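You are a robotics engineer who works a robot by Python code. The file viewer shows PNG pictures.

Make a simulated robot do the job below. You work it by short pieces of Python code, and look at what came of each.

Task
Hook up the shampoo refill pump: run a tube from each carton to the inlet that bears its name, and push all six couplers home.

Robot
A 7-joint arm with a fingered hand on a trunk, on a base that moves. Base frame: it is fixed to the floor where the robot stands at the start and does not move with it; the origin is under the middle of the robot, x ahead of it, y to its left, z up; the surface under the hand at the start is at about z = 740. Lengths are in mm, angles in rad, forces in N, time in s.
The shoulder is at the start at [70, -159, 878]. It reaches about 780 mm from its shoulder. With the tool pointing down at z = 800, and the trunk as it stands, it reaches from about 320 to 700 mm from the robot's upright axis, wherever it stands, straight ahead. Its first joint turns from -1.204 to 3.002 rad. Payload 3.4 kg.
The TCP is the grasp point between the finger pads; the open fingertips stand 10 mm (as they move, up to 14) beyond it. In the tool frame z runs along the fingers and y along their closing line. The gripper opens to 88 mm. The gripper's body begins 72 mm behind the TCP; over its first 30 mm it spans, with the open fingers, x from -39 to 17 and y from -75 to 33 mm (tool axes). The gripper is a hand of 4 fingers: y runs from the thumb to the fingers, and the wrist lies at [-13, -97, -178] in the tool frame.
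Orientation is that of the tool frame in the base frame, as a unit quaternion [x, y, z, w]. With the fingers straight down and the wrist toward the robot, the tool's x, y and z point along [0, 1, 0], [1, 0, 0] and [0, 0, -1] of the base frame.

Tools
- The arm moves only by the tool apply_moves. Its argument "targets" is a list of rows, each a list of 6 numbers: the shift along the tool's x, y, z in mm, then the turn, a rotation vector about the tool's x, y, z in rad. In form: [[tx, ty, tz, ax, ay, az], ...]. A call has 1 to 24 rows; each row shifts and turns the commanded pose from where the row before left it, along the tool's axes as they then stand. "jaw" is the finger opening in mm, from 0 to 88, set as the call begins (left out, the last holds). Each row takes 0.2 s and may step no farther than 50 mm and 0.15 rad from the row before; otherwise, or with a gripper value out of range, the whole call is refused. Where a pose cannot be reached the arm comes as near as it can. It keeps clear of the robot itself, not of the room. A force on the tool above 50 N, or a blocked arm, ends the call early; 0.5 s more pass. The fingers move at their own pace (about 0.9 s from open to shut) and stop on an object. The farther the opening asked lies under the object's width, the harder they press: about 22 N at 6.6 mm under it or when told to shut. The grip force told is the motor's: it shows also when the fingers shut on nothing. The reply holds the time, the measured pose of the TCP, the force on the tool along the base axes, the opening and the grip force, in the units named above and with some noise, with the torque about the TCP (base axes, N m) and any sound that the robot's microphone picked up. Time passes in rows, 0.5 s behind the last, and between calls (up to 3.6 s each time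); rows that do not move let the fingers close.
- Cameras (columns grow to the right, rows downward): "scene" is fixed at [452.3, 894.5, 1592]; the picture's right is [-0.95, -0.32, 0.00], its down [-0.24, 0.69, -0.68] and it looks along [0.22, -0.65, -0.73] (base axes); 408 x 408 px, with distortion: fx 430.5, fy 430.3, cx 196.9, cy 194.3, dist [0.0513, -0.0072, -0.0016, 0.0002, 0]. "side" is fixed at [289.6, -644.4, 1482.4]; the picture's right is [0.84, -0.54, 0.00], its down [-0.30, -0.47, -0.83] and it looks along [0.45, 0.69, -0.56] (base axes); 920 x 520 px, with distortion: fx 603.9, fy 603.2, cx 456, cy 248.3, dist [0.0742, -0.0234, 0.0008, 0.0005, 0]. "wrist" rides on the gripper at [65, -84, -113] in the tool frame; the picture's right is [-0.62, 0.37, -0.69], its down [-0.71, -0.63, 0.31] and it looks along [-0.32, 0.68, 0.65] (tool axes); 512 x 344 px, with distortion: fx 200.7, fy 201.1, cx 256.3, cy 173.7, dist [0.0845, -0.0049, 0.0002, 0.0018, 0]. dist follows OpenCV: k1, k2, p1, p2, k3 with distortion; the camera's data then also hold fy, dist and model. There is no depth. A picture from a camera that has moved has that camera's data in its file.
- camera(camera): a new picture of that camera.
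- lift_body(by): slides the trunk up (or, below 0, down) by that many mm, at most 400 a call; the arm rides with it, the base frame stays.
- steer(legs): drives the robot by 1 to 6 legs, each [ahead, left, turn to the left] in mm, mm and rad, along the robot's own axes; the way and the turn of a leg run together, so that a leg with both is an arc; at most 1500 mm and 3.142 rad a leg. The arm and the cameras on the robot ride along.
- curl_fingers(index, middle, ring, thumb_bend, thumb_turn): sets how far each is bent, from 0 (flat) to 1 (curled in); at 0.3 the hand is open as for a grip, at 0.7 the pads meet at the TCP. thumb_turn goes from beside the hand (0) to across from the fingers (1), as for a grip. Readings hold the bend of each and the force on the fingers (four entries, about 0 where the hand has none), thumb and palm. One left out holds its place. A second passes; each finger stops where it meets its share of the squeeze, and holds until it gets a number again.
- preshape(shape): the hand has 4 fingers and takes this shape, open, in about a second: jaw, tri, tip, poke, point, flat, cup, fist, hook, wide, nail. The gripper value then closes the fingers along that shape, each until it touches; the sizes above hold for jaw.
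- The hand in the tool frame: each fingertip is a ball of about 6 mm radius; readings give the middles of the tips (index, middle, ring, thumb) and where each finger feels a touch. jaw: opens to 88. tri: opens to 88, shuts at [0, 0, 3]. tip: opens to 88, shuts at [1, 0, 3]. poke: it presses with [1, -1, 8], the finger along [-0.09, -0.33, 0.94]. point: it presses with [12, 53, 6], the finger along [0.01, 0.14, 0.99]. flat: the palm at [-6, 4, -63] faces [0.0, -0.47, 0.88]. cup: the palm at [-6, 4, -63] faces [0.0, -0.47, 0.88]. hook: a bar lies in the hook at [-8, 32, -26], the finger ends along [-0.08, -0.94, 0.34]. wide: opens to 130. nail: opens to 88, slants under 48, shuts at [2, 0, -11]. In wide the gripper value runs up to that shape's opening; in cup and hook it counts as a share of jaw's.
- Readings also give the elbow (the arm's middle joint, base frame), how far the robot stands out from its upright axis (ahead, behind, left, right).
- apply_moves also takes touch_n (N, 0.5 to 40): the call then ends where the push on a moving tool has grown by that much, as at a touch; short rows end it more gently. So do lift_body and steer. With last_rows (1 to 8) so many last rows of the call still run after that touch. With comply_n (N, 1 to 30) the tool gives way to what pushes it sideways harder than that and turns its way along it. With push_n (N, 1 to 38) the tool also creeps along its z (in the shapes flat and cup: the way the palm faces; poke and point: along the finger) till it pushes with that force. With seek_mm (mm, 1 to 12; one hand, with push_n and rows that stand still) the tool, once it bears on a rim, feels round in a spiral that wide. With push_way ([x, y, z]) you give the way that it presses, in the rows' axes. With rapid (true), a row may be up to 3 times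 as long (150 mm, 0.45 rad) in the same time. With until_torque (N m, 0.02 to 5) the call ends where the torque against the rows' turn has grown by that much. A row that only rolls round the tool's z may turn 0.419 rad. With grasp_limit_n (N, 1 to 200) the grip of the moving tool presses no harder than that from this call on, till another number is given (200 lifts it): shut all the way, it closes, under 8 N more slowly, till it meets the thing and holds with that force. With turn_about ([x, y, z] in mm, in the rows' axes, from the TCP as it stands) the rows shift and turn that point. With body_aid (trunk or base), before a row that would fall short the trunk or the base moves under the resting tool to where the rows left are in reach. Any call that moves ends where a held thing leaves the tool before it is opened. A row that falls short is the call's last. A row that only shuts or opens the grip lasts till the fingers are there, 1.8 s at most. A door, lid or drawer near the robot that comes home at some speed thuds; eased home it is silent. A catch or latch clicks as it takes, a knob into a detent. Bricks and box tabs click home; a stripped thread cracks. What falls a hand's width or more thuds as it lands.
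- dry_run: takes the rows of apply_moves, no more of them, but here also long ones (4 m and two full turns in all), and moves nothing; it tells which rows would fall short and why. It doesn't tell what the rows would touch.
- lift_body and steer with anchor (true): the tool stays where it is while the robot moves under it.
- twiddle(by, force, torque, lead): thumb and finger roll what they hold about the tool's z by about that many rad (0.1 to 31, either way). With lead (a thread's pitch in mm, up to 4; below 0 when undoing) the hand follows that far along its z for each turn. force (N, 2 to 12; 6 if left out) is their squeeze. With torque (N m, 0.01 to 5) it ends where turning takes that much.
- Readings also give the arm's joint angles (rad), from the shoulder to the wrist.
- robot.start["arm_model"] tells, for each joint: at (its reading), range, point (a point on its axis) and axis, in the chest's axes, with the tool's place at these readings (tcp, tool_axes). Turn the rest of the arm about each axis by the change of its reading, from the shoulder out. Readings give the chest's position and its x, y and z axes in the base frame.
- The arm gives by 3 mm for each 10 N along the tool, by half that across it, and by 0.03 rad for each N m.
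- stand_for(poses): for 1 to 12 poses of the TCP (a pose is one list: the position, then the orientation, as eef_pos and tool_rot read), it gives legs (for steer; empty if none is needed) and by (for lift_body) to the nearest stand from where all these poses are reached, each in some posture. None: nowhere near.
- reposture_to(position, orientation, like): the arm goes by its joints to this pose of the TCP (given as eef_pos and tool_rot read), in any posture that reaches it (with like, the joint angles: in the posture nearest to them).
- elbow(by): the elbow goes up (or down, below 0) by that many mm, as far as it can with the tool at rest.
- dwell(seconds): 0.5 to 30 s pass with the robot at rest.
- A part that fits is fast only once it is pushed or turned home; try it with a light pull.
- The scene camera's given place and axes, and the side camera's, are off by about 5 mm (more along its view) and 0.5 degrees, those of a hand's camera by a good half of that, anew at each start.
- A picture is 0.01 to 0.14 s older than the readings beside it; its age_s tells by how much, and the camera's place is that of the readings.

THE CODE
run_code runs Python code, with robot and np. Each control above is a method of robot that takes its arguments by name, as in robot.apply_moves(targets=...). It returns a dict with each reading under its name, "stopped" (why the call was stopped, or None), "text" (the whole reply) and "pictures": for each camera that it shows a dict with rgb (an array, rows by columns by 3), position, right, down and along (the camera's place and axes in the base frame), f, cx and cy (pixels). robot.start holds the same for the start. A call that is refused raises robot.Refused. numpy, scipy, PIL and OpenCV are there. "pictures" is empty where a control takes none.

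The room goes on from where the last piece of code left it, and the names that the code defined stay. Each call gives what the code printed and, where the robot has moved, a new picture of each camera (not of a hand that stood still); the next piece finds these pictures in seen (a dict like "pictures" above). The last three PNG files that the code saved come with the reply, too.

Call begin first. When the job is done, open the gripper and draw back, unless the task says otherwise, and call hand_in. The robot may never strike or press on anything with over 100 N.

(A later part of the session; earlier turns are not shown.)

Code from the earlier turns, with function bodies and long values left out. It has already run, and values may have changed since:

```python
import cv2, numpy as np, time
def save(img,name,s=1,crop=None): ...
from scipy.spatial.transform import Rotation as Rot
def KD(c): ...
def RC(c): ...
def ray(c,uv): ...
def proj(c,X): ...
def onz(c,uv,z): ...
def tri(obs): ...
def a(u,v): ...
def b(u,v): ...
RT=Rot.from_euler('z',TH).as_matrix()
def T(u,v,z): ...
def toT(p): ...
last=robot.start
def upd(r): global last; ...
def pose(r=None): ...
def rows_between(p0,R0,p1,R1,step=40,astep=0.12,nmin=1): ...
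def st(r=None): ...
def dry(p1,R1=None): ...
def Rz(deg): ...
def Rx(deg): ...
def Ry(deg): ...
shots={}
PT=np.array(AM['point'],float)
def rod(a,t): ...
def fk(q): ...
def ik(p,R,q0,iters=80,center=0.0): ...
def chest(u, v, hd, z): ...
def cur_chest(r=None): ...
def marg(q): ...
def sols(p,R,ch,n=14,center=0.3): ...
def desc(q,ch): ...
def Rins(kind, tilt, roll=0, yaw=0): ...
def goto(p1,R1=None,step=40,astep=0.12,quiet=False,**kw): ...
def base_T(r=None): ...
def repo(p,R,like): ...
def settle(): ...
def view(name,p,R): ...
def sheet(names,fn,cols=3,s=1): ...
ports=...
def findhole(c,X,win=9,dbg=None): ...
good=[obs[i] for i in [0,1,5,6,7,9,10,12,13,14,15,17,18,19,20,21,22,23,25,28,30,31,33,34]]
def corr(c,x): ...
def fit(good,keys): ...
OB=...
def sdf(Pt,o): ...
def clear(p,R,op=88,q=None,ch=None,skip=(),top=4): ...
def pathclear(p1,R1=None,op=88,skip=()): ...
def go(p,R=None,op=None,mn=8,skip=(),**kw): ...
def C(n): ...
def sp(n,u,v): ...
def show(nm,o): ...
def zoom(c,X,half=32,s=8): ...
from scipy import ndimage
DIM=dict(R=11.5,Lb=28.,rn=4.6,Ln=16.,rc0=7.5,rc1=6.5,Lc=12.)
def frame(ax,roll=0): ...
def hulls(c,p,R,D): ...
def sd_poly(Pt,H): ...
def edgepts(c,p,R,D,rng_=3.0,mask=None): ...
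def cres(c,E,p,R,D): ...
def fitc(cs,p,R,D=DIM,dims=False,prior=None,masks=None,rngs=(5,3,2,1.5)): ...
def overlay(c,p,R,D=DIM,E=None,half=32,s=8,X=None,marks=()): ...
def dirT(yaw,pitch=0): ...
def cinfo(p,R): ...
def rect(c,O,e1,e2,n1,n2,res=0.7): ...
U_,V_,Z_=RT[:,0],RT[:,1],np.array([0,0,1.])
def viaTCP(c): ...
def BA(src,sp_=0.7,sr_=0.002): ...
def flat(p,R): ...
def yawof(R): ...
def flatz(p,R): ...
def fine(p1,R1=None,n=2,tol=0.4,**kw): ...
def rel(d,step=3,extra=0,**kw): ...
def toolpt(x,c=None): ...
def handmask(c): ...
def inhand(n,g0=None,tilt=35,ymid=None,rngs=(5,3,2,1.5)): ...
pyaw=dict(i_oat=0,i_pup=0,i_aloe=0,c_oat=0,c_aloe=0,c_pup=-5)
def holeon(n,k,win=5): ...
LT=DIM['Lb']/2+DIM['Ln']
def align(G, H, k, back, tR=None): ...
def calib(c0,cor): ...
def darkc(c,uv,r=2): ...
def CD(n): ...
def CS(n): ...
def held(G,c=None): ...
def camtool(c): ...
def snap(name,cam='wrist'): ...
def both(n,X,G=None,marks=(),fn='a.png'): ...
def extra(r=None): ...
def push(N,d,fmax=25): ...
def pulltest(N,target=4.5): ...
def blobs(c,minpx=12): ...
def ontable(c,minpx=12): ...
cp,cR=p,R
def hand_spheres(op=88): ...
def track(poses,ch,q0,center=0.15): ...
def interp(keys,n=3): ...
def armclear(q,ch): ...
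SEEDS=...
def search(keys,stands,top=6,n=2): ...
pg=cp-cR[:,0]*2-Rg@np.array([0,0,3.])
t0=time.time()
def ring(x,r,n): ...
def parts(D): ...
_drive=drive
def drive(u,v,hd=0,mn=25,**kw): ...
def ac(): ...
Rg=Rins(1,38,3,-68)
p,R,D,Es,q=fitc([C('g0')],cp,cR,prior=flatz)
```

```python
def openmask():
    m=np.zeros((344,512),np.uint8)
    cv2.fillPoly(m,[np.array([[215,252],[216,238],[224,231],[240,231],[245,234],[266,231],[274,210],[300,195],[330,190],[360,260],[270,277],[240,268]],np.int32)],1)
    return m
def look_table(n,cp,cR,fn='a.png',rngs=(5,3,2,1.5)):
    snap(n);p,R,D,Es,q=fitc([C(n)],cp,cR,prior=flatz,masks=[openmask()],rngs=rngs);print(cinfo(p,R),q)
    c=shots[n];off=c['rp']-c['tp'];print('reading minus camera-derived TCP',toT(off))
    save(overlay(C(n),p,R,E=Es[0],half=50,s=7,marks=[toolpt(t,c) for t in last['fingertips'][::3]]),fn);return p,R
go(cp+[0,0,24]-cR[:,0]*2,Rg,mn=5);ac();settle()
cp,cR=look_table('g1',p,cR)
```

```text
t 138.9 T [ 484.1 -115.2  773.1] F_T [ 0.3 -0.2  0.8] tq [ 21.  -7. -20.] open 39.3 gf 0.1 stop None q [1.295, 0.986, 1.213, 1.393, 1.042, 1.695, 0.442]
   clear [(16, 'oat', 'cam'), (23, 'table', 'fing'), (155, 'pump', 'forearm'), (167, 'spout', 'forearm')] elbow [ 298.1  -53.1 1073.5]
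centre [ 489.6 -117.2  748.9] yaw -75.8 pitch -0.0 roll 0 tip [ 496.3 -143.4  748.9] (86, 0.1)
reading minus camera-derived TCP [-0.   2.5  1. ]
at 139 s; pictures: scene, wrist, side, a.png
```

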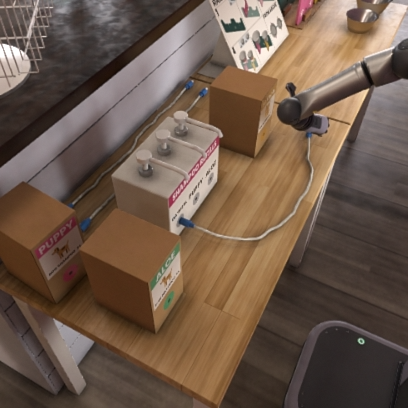

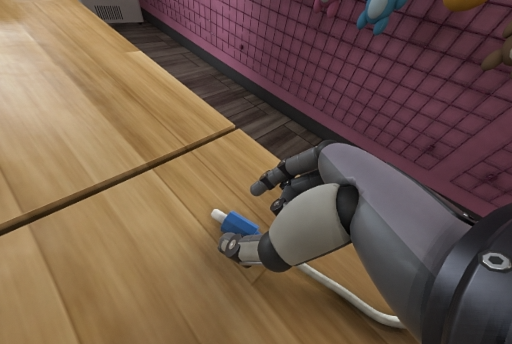

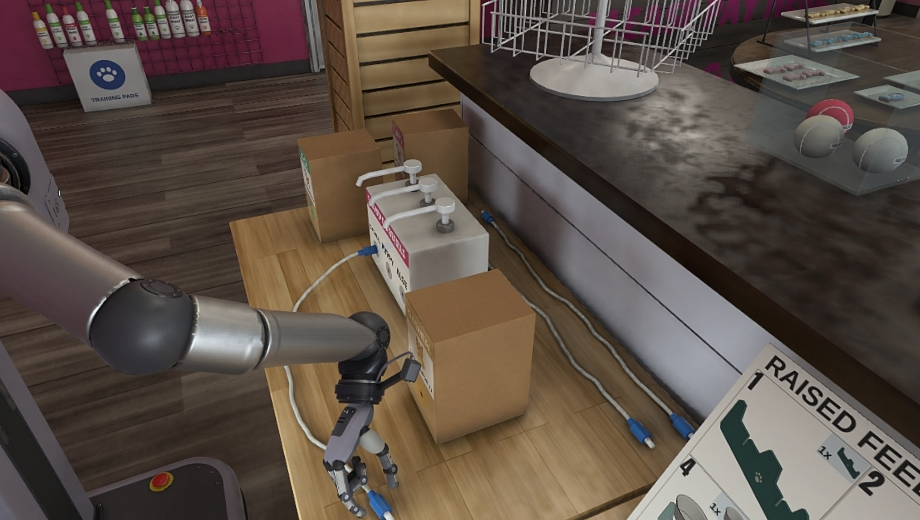

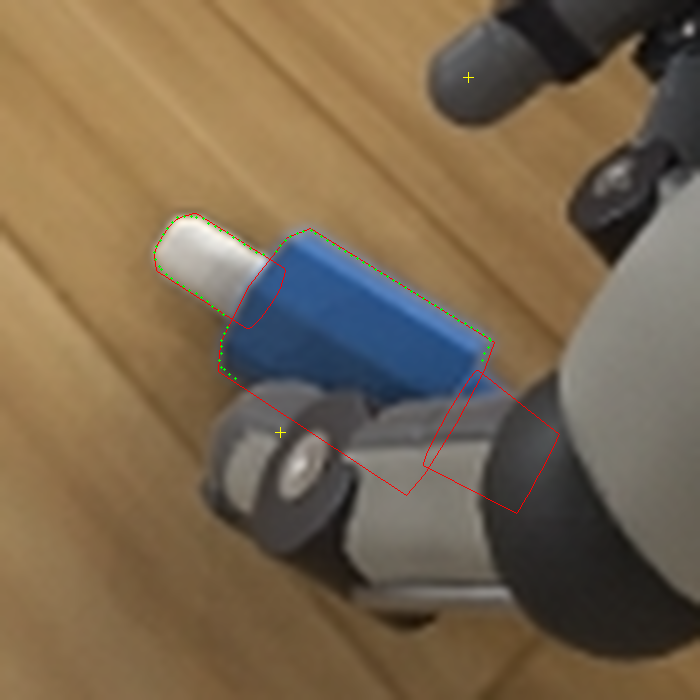

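```python
def cpose(): return camtool(robot.camera(camera='wrist')['pictures']['wrist'])
def cmove(p1,R1=None,n=2,tol=0.7,step=8,**kw):
    for i in range(n):
        p0,R0=cpose()
        if R1 is None: R1=R0
        if np.linalg.norm(p1-p0)<tol and Rot.from_matrix(R0.T@R1).magnitude()<0.012: break
        r=upd(robot.apply_moves(targets=rows_between(p0,R0,p1,R1,step,0.06)[:23]+[[0]*6],**kw))
        if r['stopped']: print('STOP',r['stopped']);break
    print('  cam TCP',toT(cpose()[0]),'target',toT(p1),'F',toT(last['ft_force']))
def grab(cp,cR,Rg,back=2.0,lift=35):
    pg=cp-cR[:,0]*back-Rg@np.array([0,0,2.7])+[0,0,0.3]
    print('grasp clear',clear(pg,Rg,36,top=3))
    cmove(pg+[0,0,9],Rg,touch_n=4)
    cmove(pg,Rg,step=2,touch_n=3); extra()
    upd(robot.apply_moves(targets=[[0]*6]*3,jaw=26))
    upd(robot.apply_moves(targets=[[0]*6]*5,jaw=0)); st(); extra(); snap('g2')
    if lift: rel([0,0,lift],step=8,extra=1); st(); snap('g3')
Rg=Rins(1,38,3,-71)
grab(cp,cR,Rg)
G,p,R,E=inhand('g3',tilt=38)
save(overlay(C('g3'),p,R,E=E,half=40),'a.png');ac()
```

```text
grasp clear [(1, 'table', 'fing'), (8, 'oat', 'wrist'), (152, 'pump', 'wrist')]
  cam TCP [ 488.1 -113.5  760.6] target [ 488.5 -113.8  760.3] F [ 1.  -0.9 -0.2]
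  cam TCP [ 490.3 -111.5  751.2] target [ 488.5 -113.8  751.3] F [ 1.1  0.1 -0.3]
   | finger forces: [0.1, 0.0, 0.0, 0.1, 0.0, 0.1] ; fingertips: [[-0.1, 25.5, 4.5], [-7.2, -2.6, -39.7], [-20.5, -6.6, -46.8], [0.7, -25.6, 2.2]]
t 145.9 T [ 492.2 -111.7  752.9] F_T [-0.1  0.3 -0.5] tq [36. 26.  0.] open 8.7 gf 21.6 stop None q [1.246, 0.904, 1.22, 1.267, 1.08, 1.66, 0.466]
   | mean force: [-0.03, 0.04, 0.06] ; finger forces: [21.5, 0.0, 0.0, 0.0, 21.5, 0.1] ; fingertips: [[0.1, 11.5, 3.6], [-7.7, -3.2, -48.6], [-21.1, -4.7, -52.4], [-0.5, -12.2, 2.6]] ; touch: [[-0.4, 8.7, 2.7], -, -, [0.6, -9.3, 3.8]]
t 147.4 T [ 490.  -110.9  786.2] F_T [ 0.1  0.8 -0.6] tq [-23.  17. -20.] open 8.7 gf 21.9 stop None q [1.326, 0.969, 1.223, 1.372, 1.091, 1.74, 0.463]
g3 in hand: centre [ 1.1 -0.3  5.6] tilt 36.9 side -1.1 (112, 0.18) | centre [ 491.  -115.7  782.1] yaw -70.2 pitch 1.2 roll 24 tip [ 500.2 -141.1  782.7]
   clear [(5, 'oat', 'forearm'), (37, 'table', 'fing'), (146, 'pump', 'forearm'), (158, 'spout', 'forearm')] elbow [ 303.6  -50.1 1085.5]
at 148 s; pictures: scene, wrist, side, a.png
```

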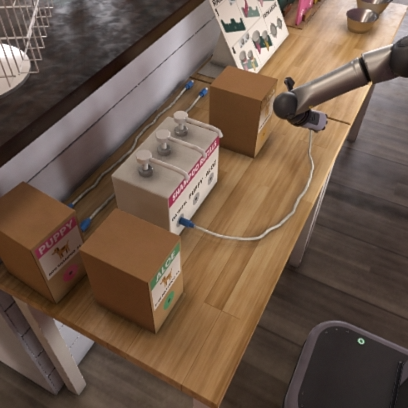

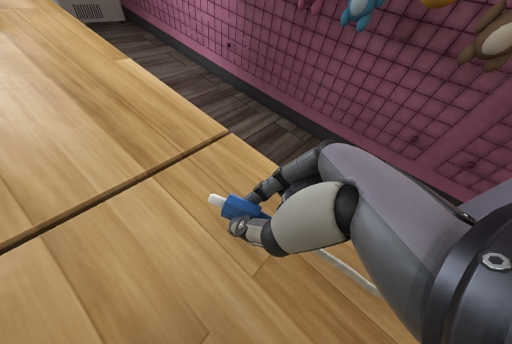

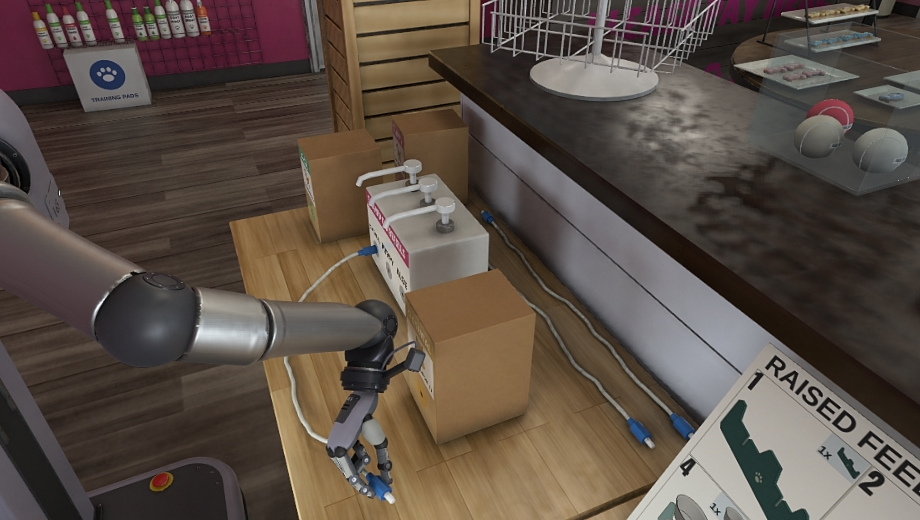

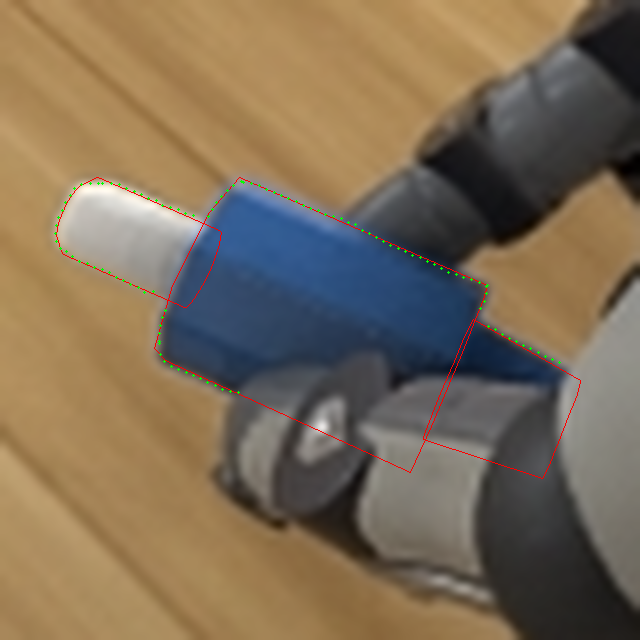

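```python
def inhand(n,g0=None,tilt=35,ymid=None,rngs=(5,3,2,1.5),more=()):
    c=C(n);tp,tR=c['tp'],c['tR']
    if ymid is None:
        f=last['fingertips'];ymid=-0.6+((f[0][1]+f[3][1])/2+0.6)*0.5
    if g0 is None:
        ax=np.array([np.cos(np.radians(tilt)),0,np.sin(np.radians(tilt))]);R0=np.array([ax,[0,-1,0],np.cross(ax,[0,-1,0])]).T
        g0=(np.array([0,ymid,3.])+ax*3,R0)
    def pr(p,R):
        pl=tR.T@(p-tp);Rl=tR.T@R
        return [(pl[1]-ymid)*2,Rl[1,0]*60,Rl[1,2]*5]
    p,R,D,Es,q=fitc([c]+list(more),tp+tR@g0[0],tR@g0[1],prior=pr,masks=[handmask(c)]+[None]*len(more),rngs=rngs)
    g=(tR.T@(p-tp),tR.T@R)
    print(n,'in hand: centre',g[0],'tilt %.1f side %.1f'%(np.degrees(np.arctan2(g[1][2,0],g[1][0,0])),np.degrees(np.arcsin(g[1][1,0]))),q,'|',cinfo(p,R))
    return g,p,R,Es[0]
go(T(480,-100,800),Rins(1,37,0,-45),mn=0,step=15,astep=0.08)
go(T(490,-30,800),Rins(1,37,-3,-10),step=15,astep=0.08)
go(T(515,2,794),Rins(1,37,-5,0),step=15,astep=0.08);ac()
settle();snap('i0');G,p,R,E=inhand('i0',tilt=37)
print(toT(holeon('i0','c_oat')))
X,e=tri([(C(n),uv) for n,k,uv in good if k=='c_oat']+[(C('i0'),findhole(C('i0'),ports['c_oat'],5))]);print(toT(X),e)
save(overlay(C('i0'),p,R,E=E,half=60,s=7,X=p+R[:,0]*30,marks=[ports['c_oat'],X]),'a.png')
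```

```text
t 149.2 T [480.3 -99.3 799.6] F_T [ 0.   0.4 -0.4] tq [ -7. -21. -20.] open 8.6 gf 22.3 stop None q [1.396, 1.157, 1.127, 1.758, 0.787, 1.689, 0.264]
t 151.3 T [489.5 -31.3 800.6] F_T [ 0.1 -0.2  0.4] tq [20.  3. 10.] open 8.6 gf 21.9 stop None q [1.449, 1.234, 0.969, 2.065, 0.372, 1.553, 0.049]
t 152.4 T [514.4   2.  794.1] F_T [ 0.1 -0.4 -0.3] tq [ 44. -23. -20.] open 8.6 gf 22.7 stop None q [1.445, 1.143, 0.935, 2.035, 0.284, 1.501, -0.009]
   clear [(44, 'table', 'thumb'), (68, 'oat', 'thumb'), (148, 'spout', 'cam'), (151, 'pump', 'cam')] elbow [ 261.2  -82.3 1101.6]
i0 in hand: centre [ 1.3 -0.5  4.8] tilt 35.7 side -0.2 (97, 0.11) | centre [518.3   0.1 790.3] yaw 0.8 pitch 1.1 roll -1 tip [545.3   0.5 790.8]
[591.    4.8 792.5]
[592.4   3.5 790.4] [1.1 0.8 0.7 1.1 0.2]
at 153 s; pictures: scene, wrist, side, a.png
```

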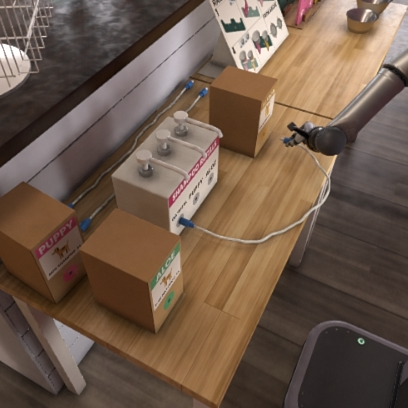

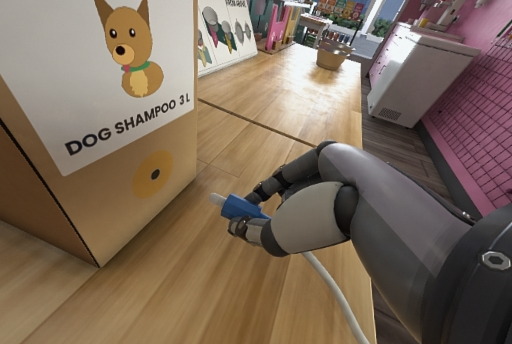

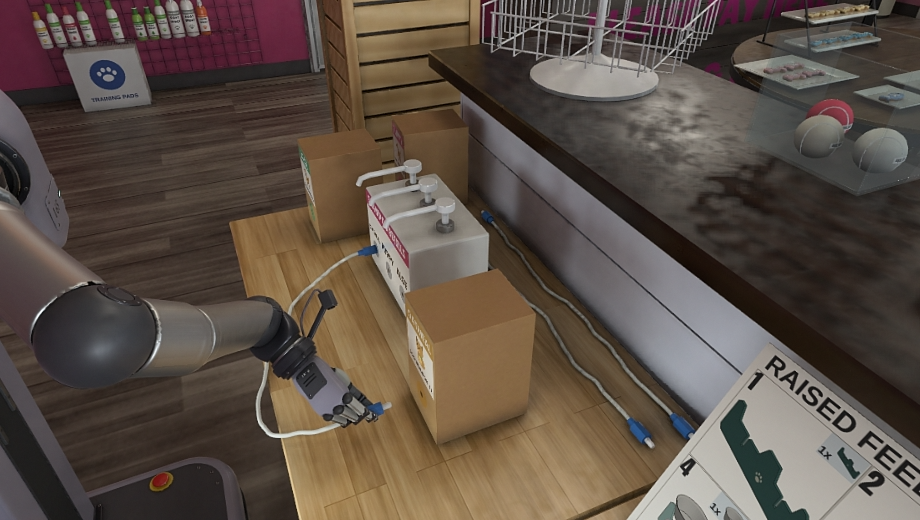

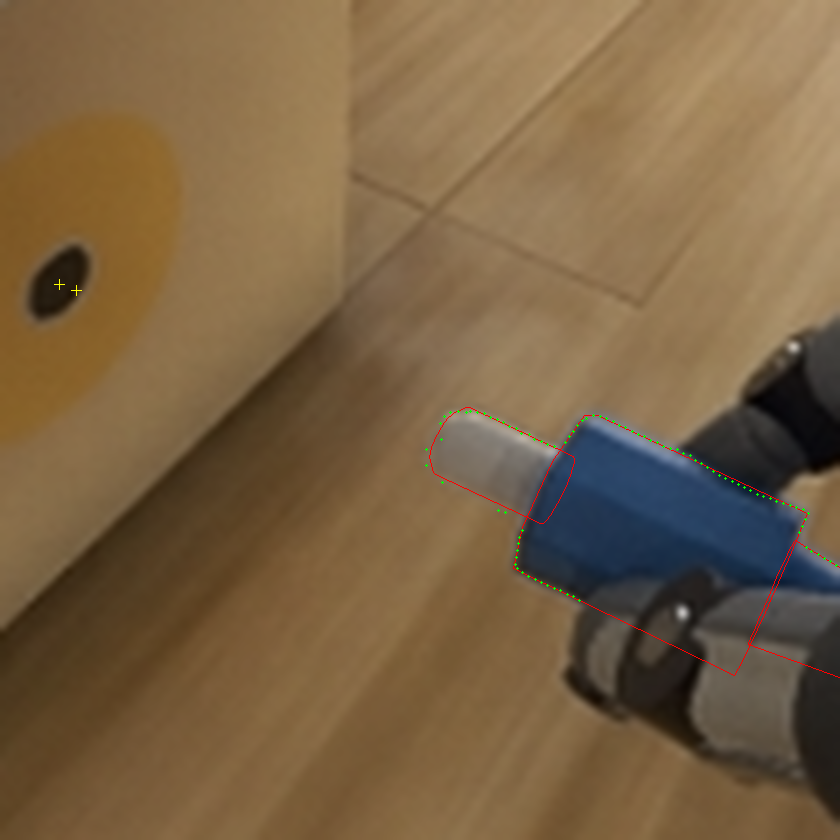

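```python
ports['c_oat']=T(592.4,3.4,790.0)
def lineup(G,k,back=6,n='i1'):
    p1,R1=align(G,ports[k],k,back,cpose()[1]);print('clear at home',clear(*align(G,ports[k],k,-14,R1),12))
    cmove(p1,R1,n=3,touch_n=4)
    both(n,ports[k]-dirT(pyaw[k])*15,G,marks=[ports[k]]);print(cinfo(*held(G,shots[n])));ac()
lineup(G,'c_oat')
```

```text
clear at home [(7, 'oat', 'thumb'), (43, 'table', 'thumb'), (100, 'pump', 'cam'), (109, 'spout', 'cam')]
  cam TCP [555.3   3.9 793.2] target [555.5   3.1 793.2] F [ 0.1 -0.6 -0.3]
centre [559.2   4.2 790. ] yaw -0.1 pitch 0.0 roll -1 tip [586.2   4.1 790. ]
   clear [(26, 'oat', 'thumb'), (45, 'table', 'thumb'), (110, 'pump', 'cam'), (115, 'spout', 'cam')] elbow [ 285.5  -60.1 1098.8]
at 157 s; pictures: scene, wrist, side, a.png
```

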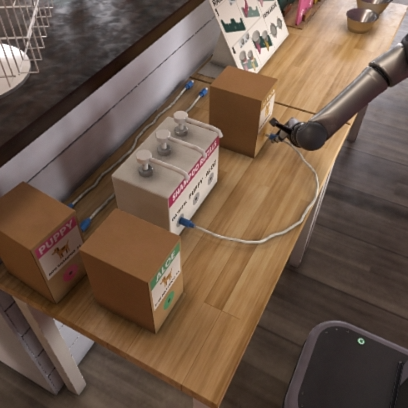

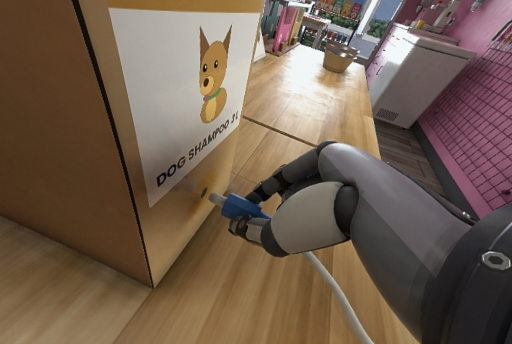

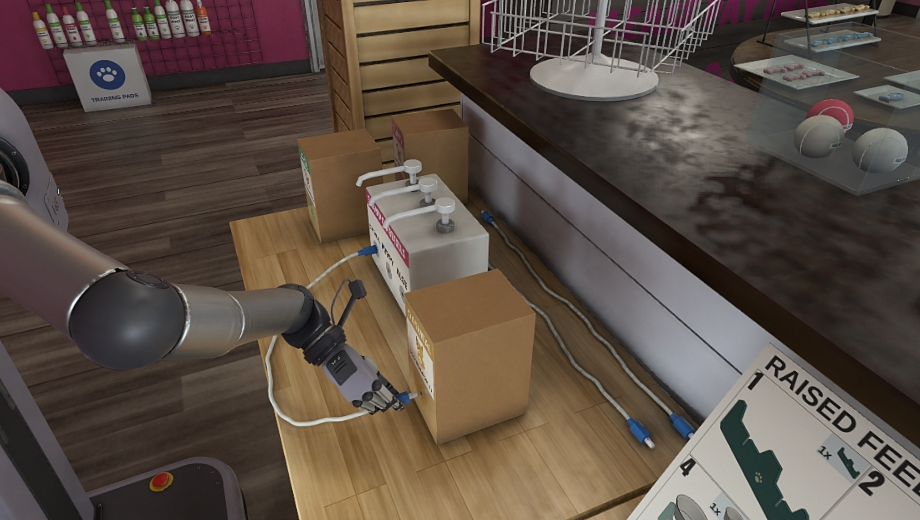

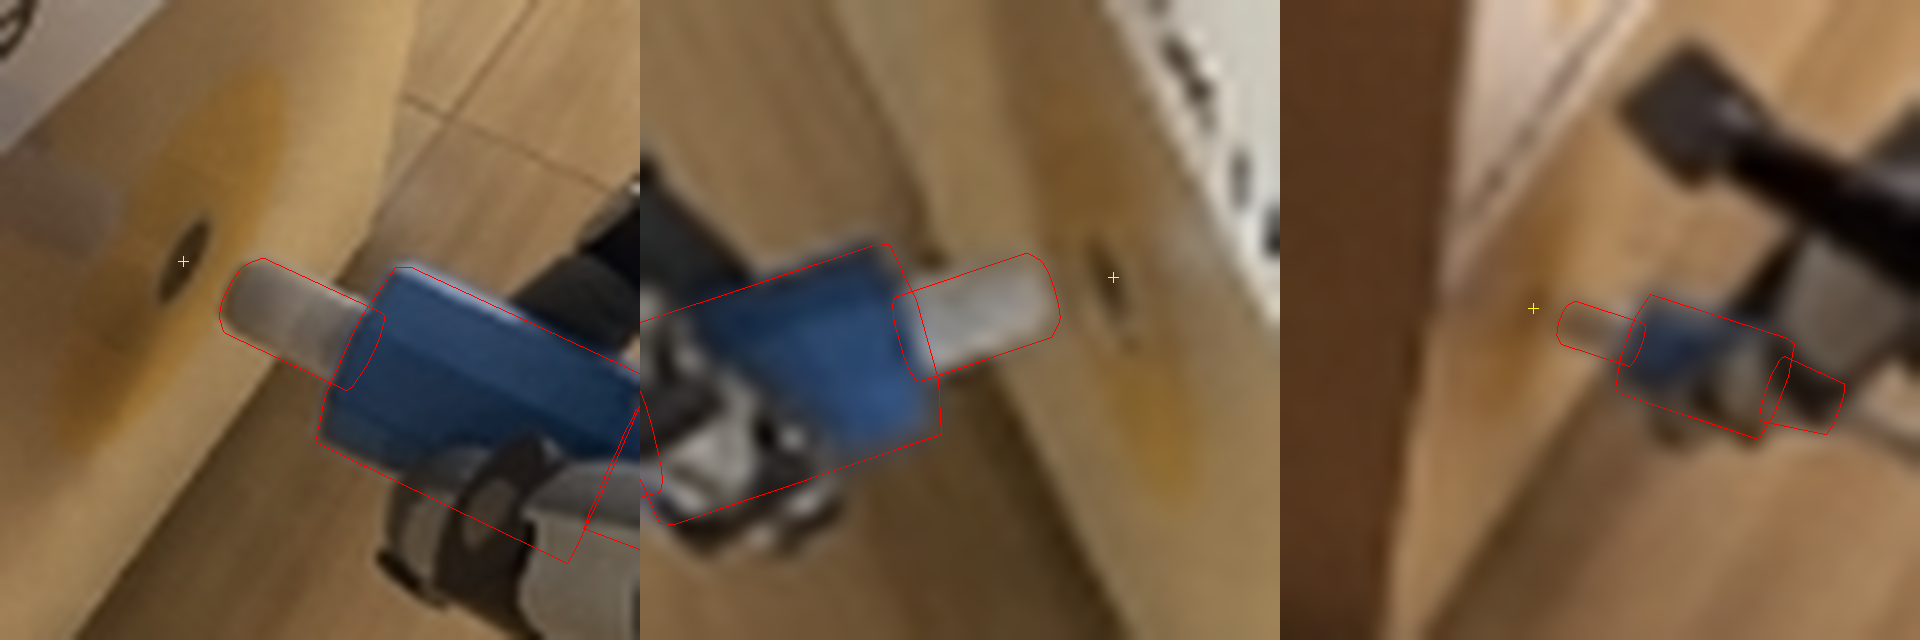

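```python
def depth(G,k):
    p,R=cpose();tip=p+R@(G[0]+G[1][:,0]*LT);N=dirT(pyaw[k]);d=tip-ports[k];return d@N,toT(d-N*(d@N))
def enter(G,k,corr_=(0,0,0)):
    N=dirT(pyaw[k]);d,lat=depth(G,k)
    rel(T(*corr_)-N*(d+2),step=1.5,touch_n=4)
    rel(N*6,step=1,touch_n=5);st();print('depth',*depth(G,k))
def home(G,k,fmax=24,n=12):
    N=dirT(pyaw[k]);f=np.zeros(3)
    for i in range(n):
        F=RT@f;lat=(F-N*(F@N))*0.2
        f,snd=push((N*2+lat)/2,2,15);print('      depth %.1f'%depth(G,k)[0],depth(G,k)[1])
        if -(RT@f)@N>fmax or snd or depth(G,k)[0]>20: break
    return snd
enter(G,'c_oat',(0,-0.7,-0.5))
snd=home(G,'c_oat',fmax=10,n=5)
both('i3',ports['c_oat']-U_*12,G,marks=[ports['c_oat']])
```

```text
t 159.4 T [564.8   3.9 793.7] F_T [-1.9 -0.9 -0.7] tq [-11.   8. -30.] open 8.3 gf 21.6 stop None q [1.414, 1.016, 1.031, 1.834, 0.393, 1.445, -0.084]
depth 2.9662406398043597 [ 0.   0.2 -0.1]
T [566.6   2.9 792.1] F [-2.7 -0.6  0. ] tq [  8.  11. -40.] op 8.3 ff 22.8 22.2 tip [0.3, 12.2, 3.6] [-0.5, -12.2, 2.6] [] 
      depth 3.8 [ 0.  -0.1  0. ]
T [566.4   3.4 793.2] F [-4.2 -1.  -0.3] tq [ -3.  20. -30.] op 8.0 ff 22.9 22.1 tip [0.3, 12.2, 3.6] [-1.2, -12.2, 1.9] [] 
      depth 6.8 [ 0.  -0.8  0.4]
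T [569.3   4.2 792.5] F [-3.5 -0.5 -0.5] tq [ 38.  16. -40.] op 8.0 ff 22.8 22.3 tip [0.3, 12.2, 3.6] [-1.2, -12.2, 1.9] [] 
      depth 6.5 [0.  0.1 0.6]
T [570.    3.7 792.7] F [-5.1 -1.  -0.2] tq [ 38.  16. -70.] op 8.1 ff 22.9 22.4 tip [0.3, 12.2, 3.6] [-1.2, -12.2, 1.9] [] 
      depth 9.1 [ 0.  -0.3 -0.2]
T [571.3   4.  794.5] F [-7.7 -0.2 -0.5] tq [ 26.  25. -60.] op 8.1 ff 22.6 22.7 tip [0.3, 12.2, 3.6] [-1.2, -12.2, 1.9] [] 
      depth 9.9 [-0.  -0.7  0.6]
at 165 s; pictures: scene, wrist, side, a.png
```

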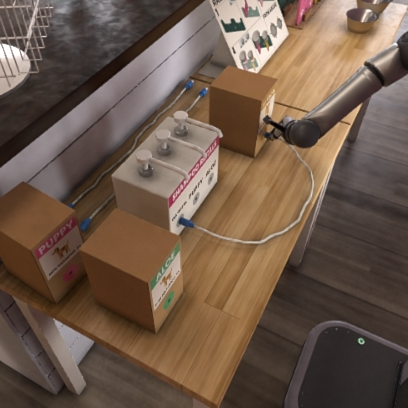

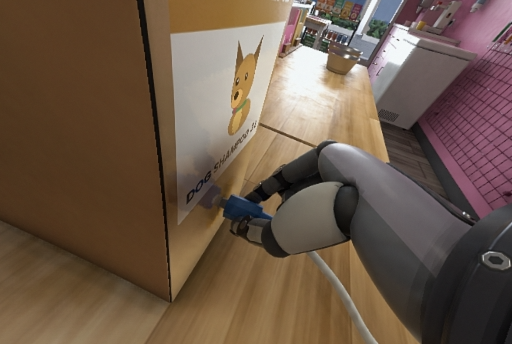

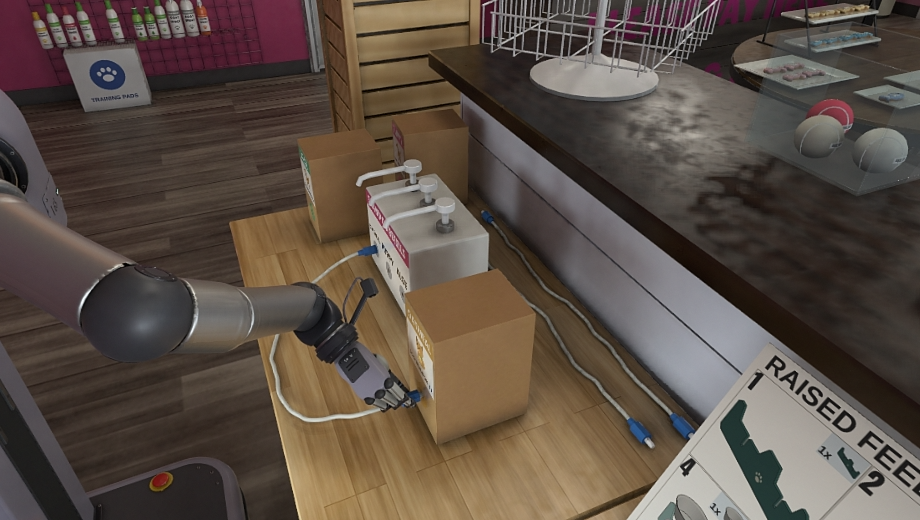

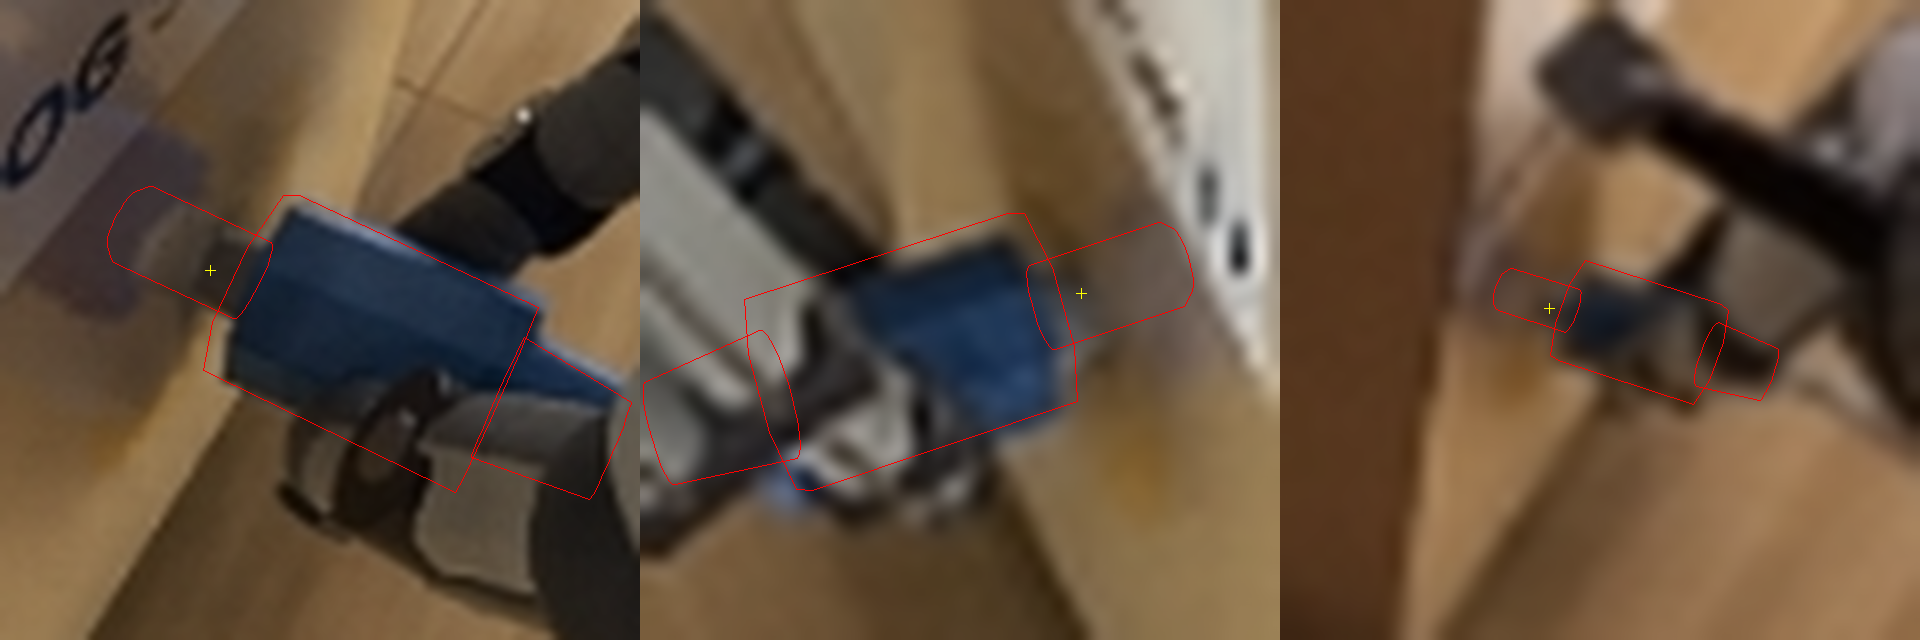

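```python
snd=home(G,'c_oat',fmax=22,n=8)
both('i4',ports['c_oat']-U_*12,G,marks=[ports['c_oat']])
```

```text
T [571.9   3.8 793.8] F [-9.6 -0.  -0.5] tq [ 21.  -7. -20.] op 8.1 ff 22.7 22.9 tip [0.3, 12.2, 3.6] [-1.2, -12.2, 1.9] [] 
      depth 11.1 [ 0.   0.2 -0.2]
T [573.6   4.6 792.7] F [-12.2  -0.1  -1. ] tq [ -8.  49. -20.] op 8.1 ff 22.6 23.1 tip [0.3, 12.2, 3.6] [-1.2, -12.2, 1.9] [] 
      depth 12.3 [ 0.  -0.8 -0.2]
T [575.8   4.5 793.2] F [-11.2   0.2  -0.2] tq [17. 23.  0.] op 8.0 ff 22.5 22.6 tip [0.3, 12.2, 3.6] [0.1, -12.8, 1.5] ['heard: snap'] 
      depth 15.6 [ 0.  -0.4 -0.8]
at 169 s; pictures: scene, wrist, side, a.png
```

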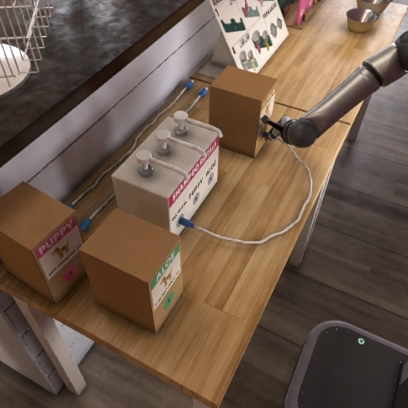

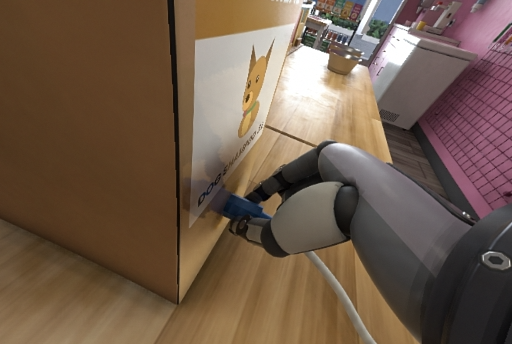

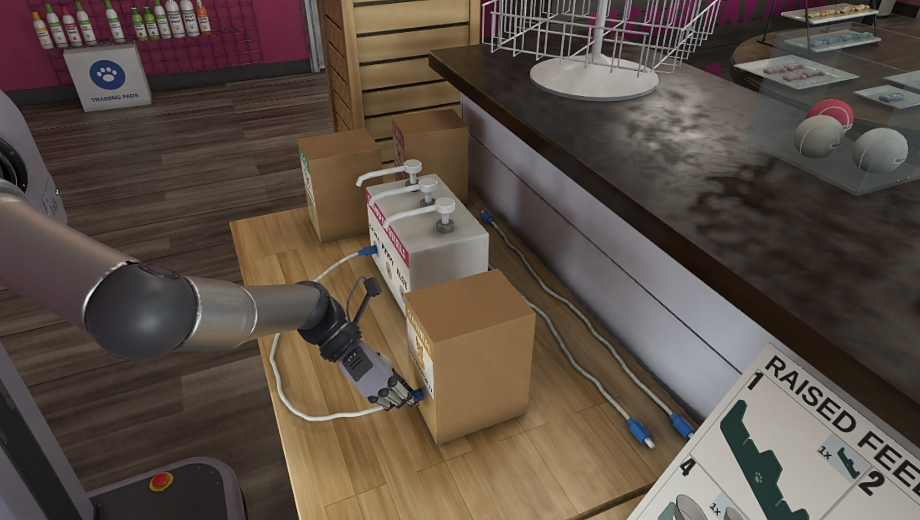

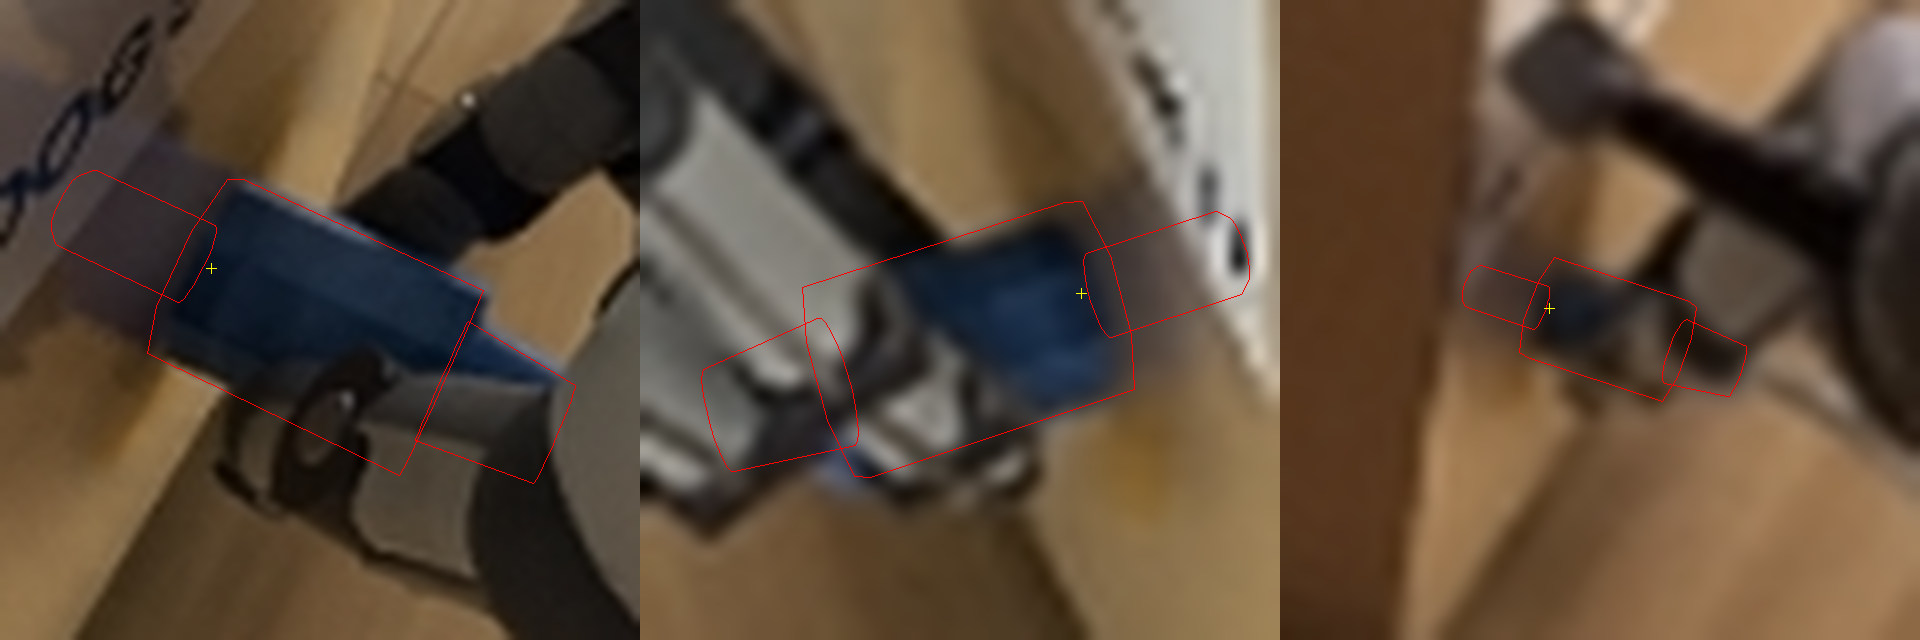

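```python
def release(k,n='i7',dist=45):
    N=dirT(pyaw[k]);pulltest(N,4)
    upd(robot.apply_moves(targets=[[0]*6]*4,jaw=36))
    p0,R0=pose(); rel(-R0[:,2]*dist-N*10,step=8); st()
    both(n,ports[k]-N*12)
release('c_oat')
```

```text
T [576.5   3.7 792.8] F [-6.4 -0.4 -0.8] tq [-38. -16. -30.] op 8.0 ff 22.2 22.2 tip [0.3, 12.2, 3.6] [1.0, -11.8, 2.5] [] 
T [576.9   3.  791.9] F [-3.   0.7 -1.4] tq [-13.  18.  40.] op 8.0 ff 21.4 22.3 tip [1.5, 11.5, 4.7] [1.0, -11.8, 2.5] [] 
T [574.9   3.8 792. ] F [-0.   1.2 -1.5] tq [-21.   7.  40.] op 8.0 ff 21.0 22.4 tip [1.5, 11.5, 4.7] [2.0, -12.2, 2.5] [] 
T [574.7   3.8 792.1] F [ 3.6  0.5 -1.1] tq [-6. 39. 80.] op 8.0 ff 20.9 21.8 tip [0.0, 10.9, 4.0] [2.0, -12.2, 2.5] [] 
T [574.5   3.7 792.1] F [ 5.5  1.3 -0.5] tq [-13.  18.  40.] op 8.0 ff 20.5 21.5 tip [0.0, 10.9, 4.0] [2.0, -12.2, 2.5] [] 
T [574.9   3.9 792.2] F [ 3.8  0.3 -0.4] tq [-31.   5.  10.] op 8.0 ff 21.4 21.7 tip [0.0, 10.9, 4.0] [0.5, -12.2, 3.0] [] 
t 179.8 T [536.8   6.2 828.9] F_T [-1.   0.   0.1] tq [ -8. -11.  40.] open 36.0 gf 0.1 stop None q [1.504, 1.133, 1.012, 2.033, 0.394, 1.539, -0.113]
at 180 s; pictures: scene, wrist, side, a.png
```

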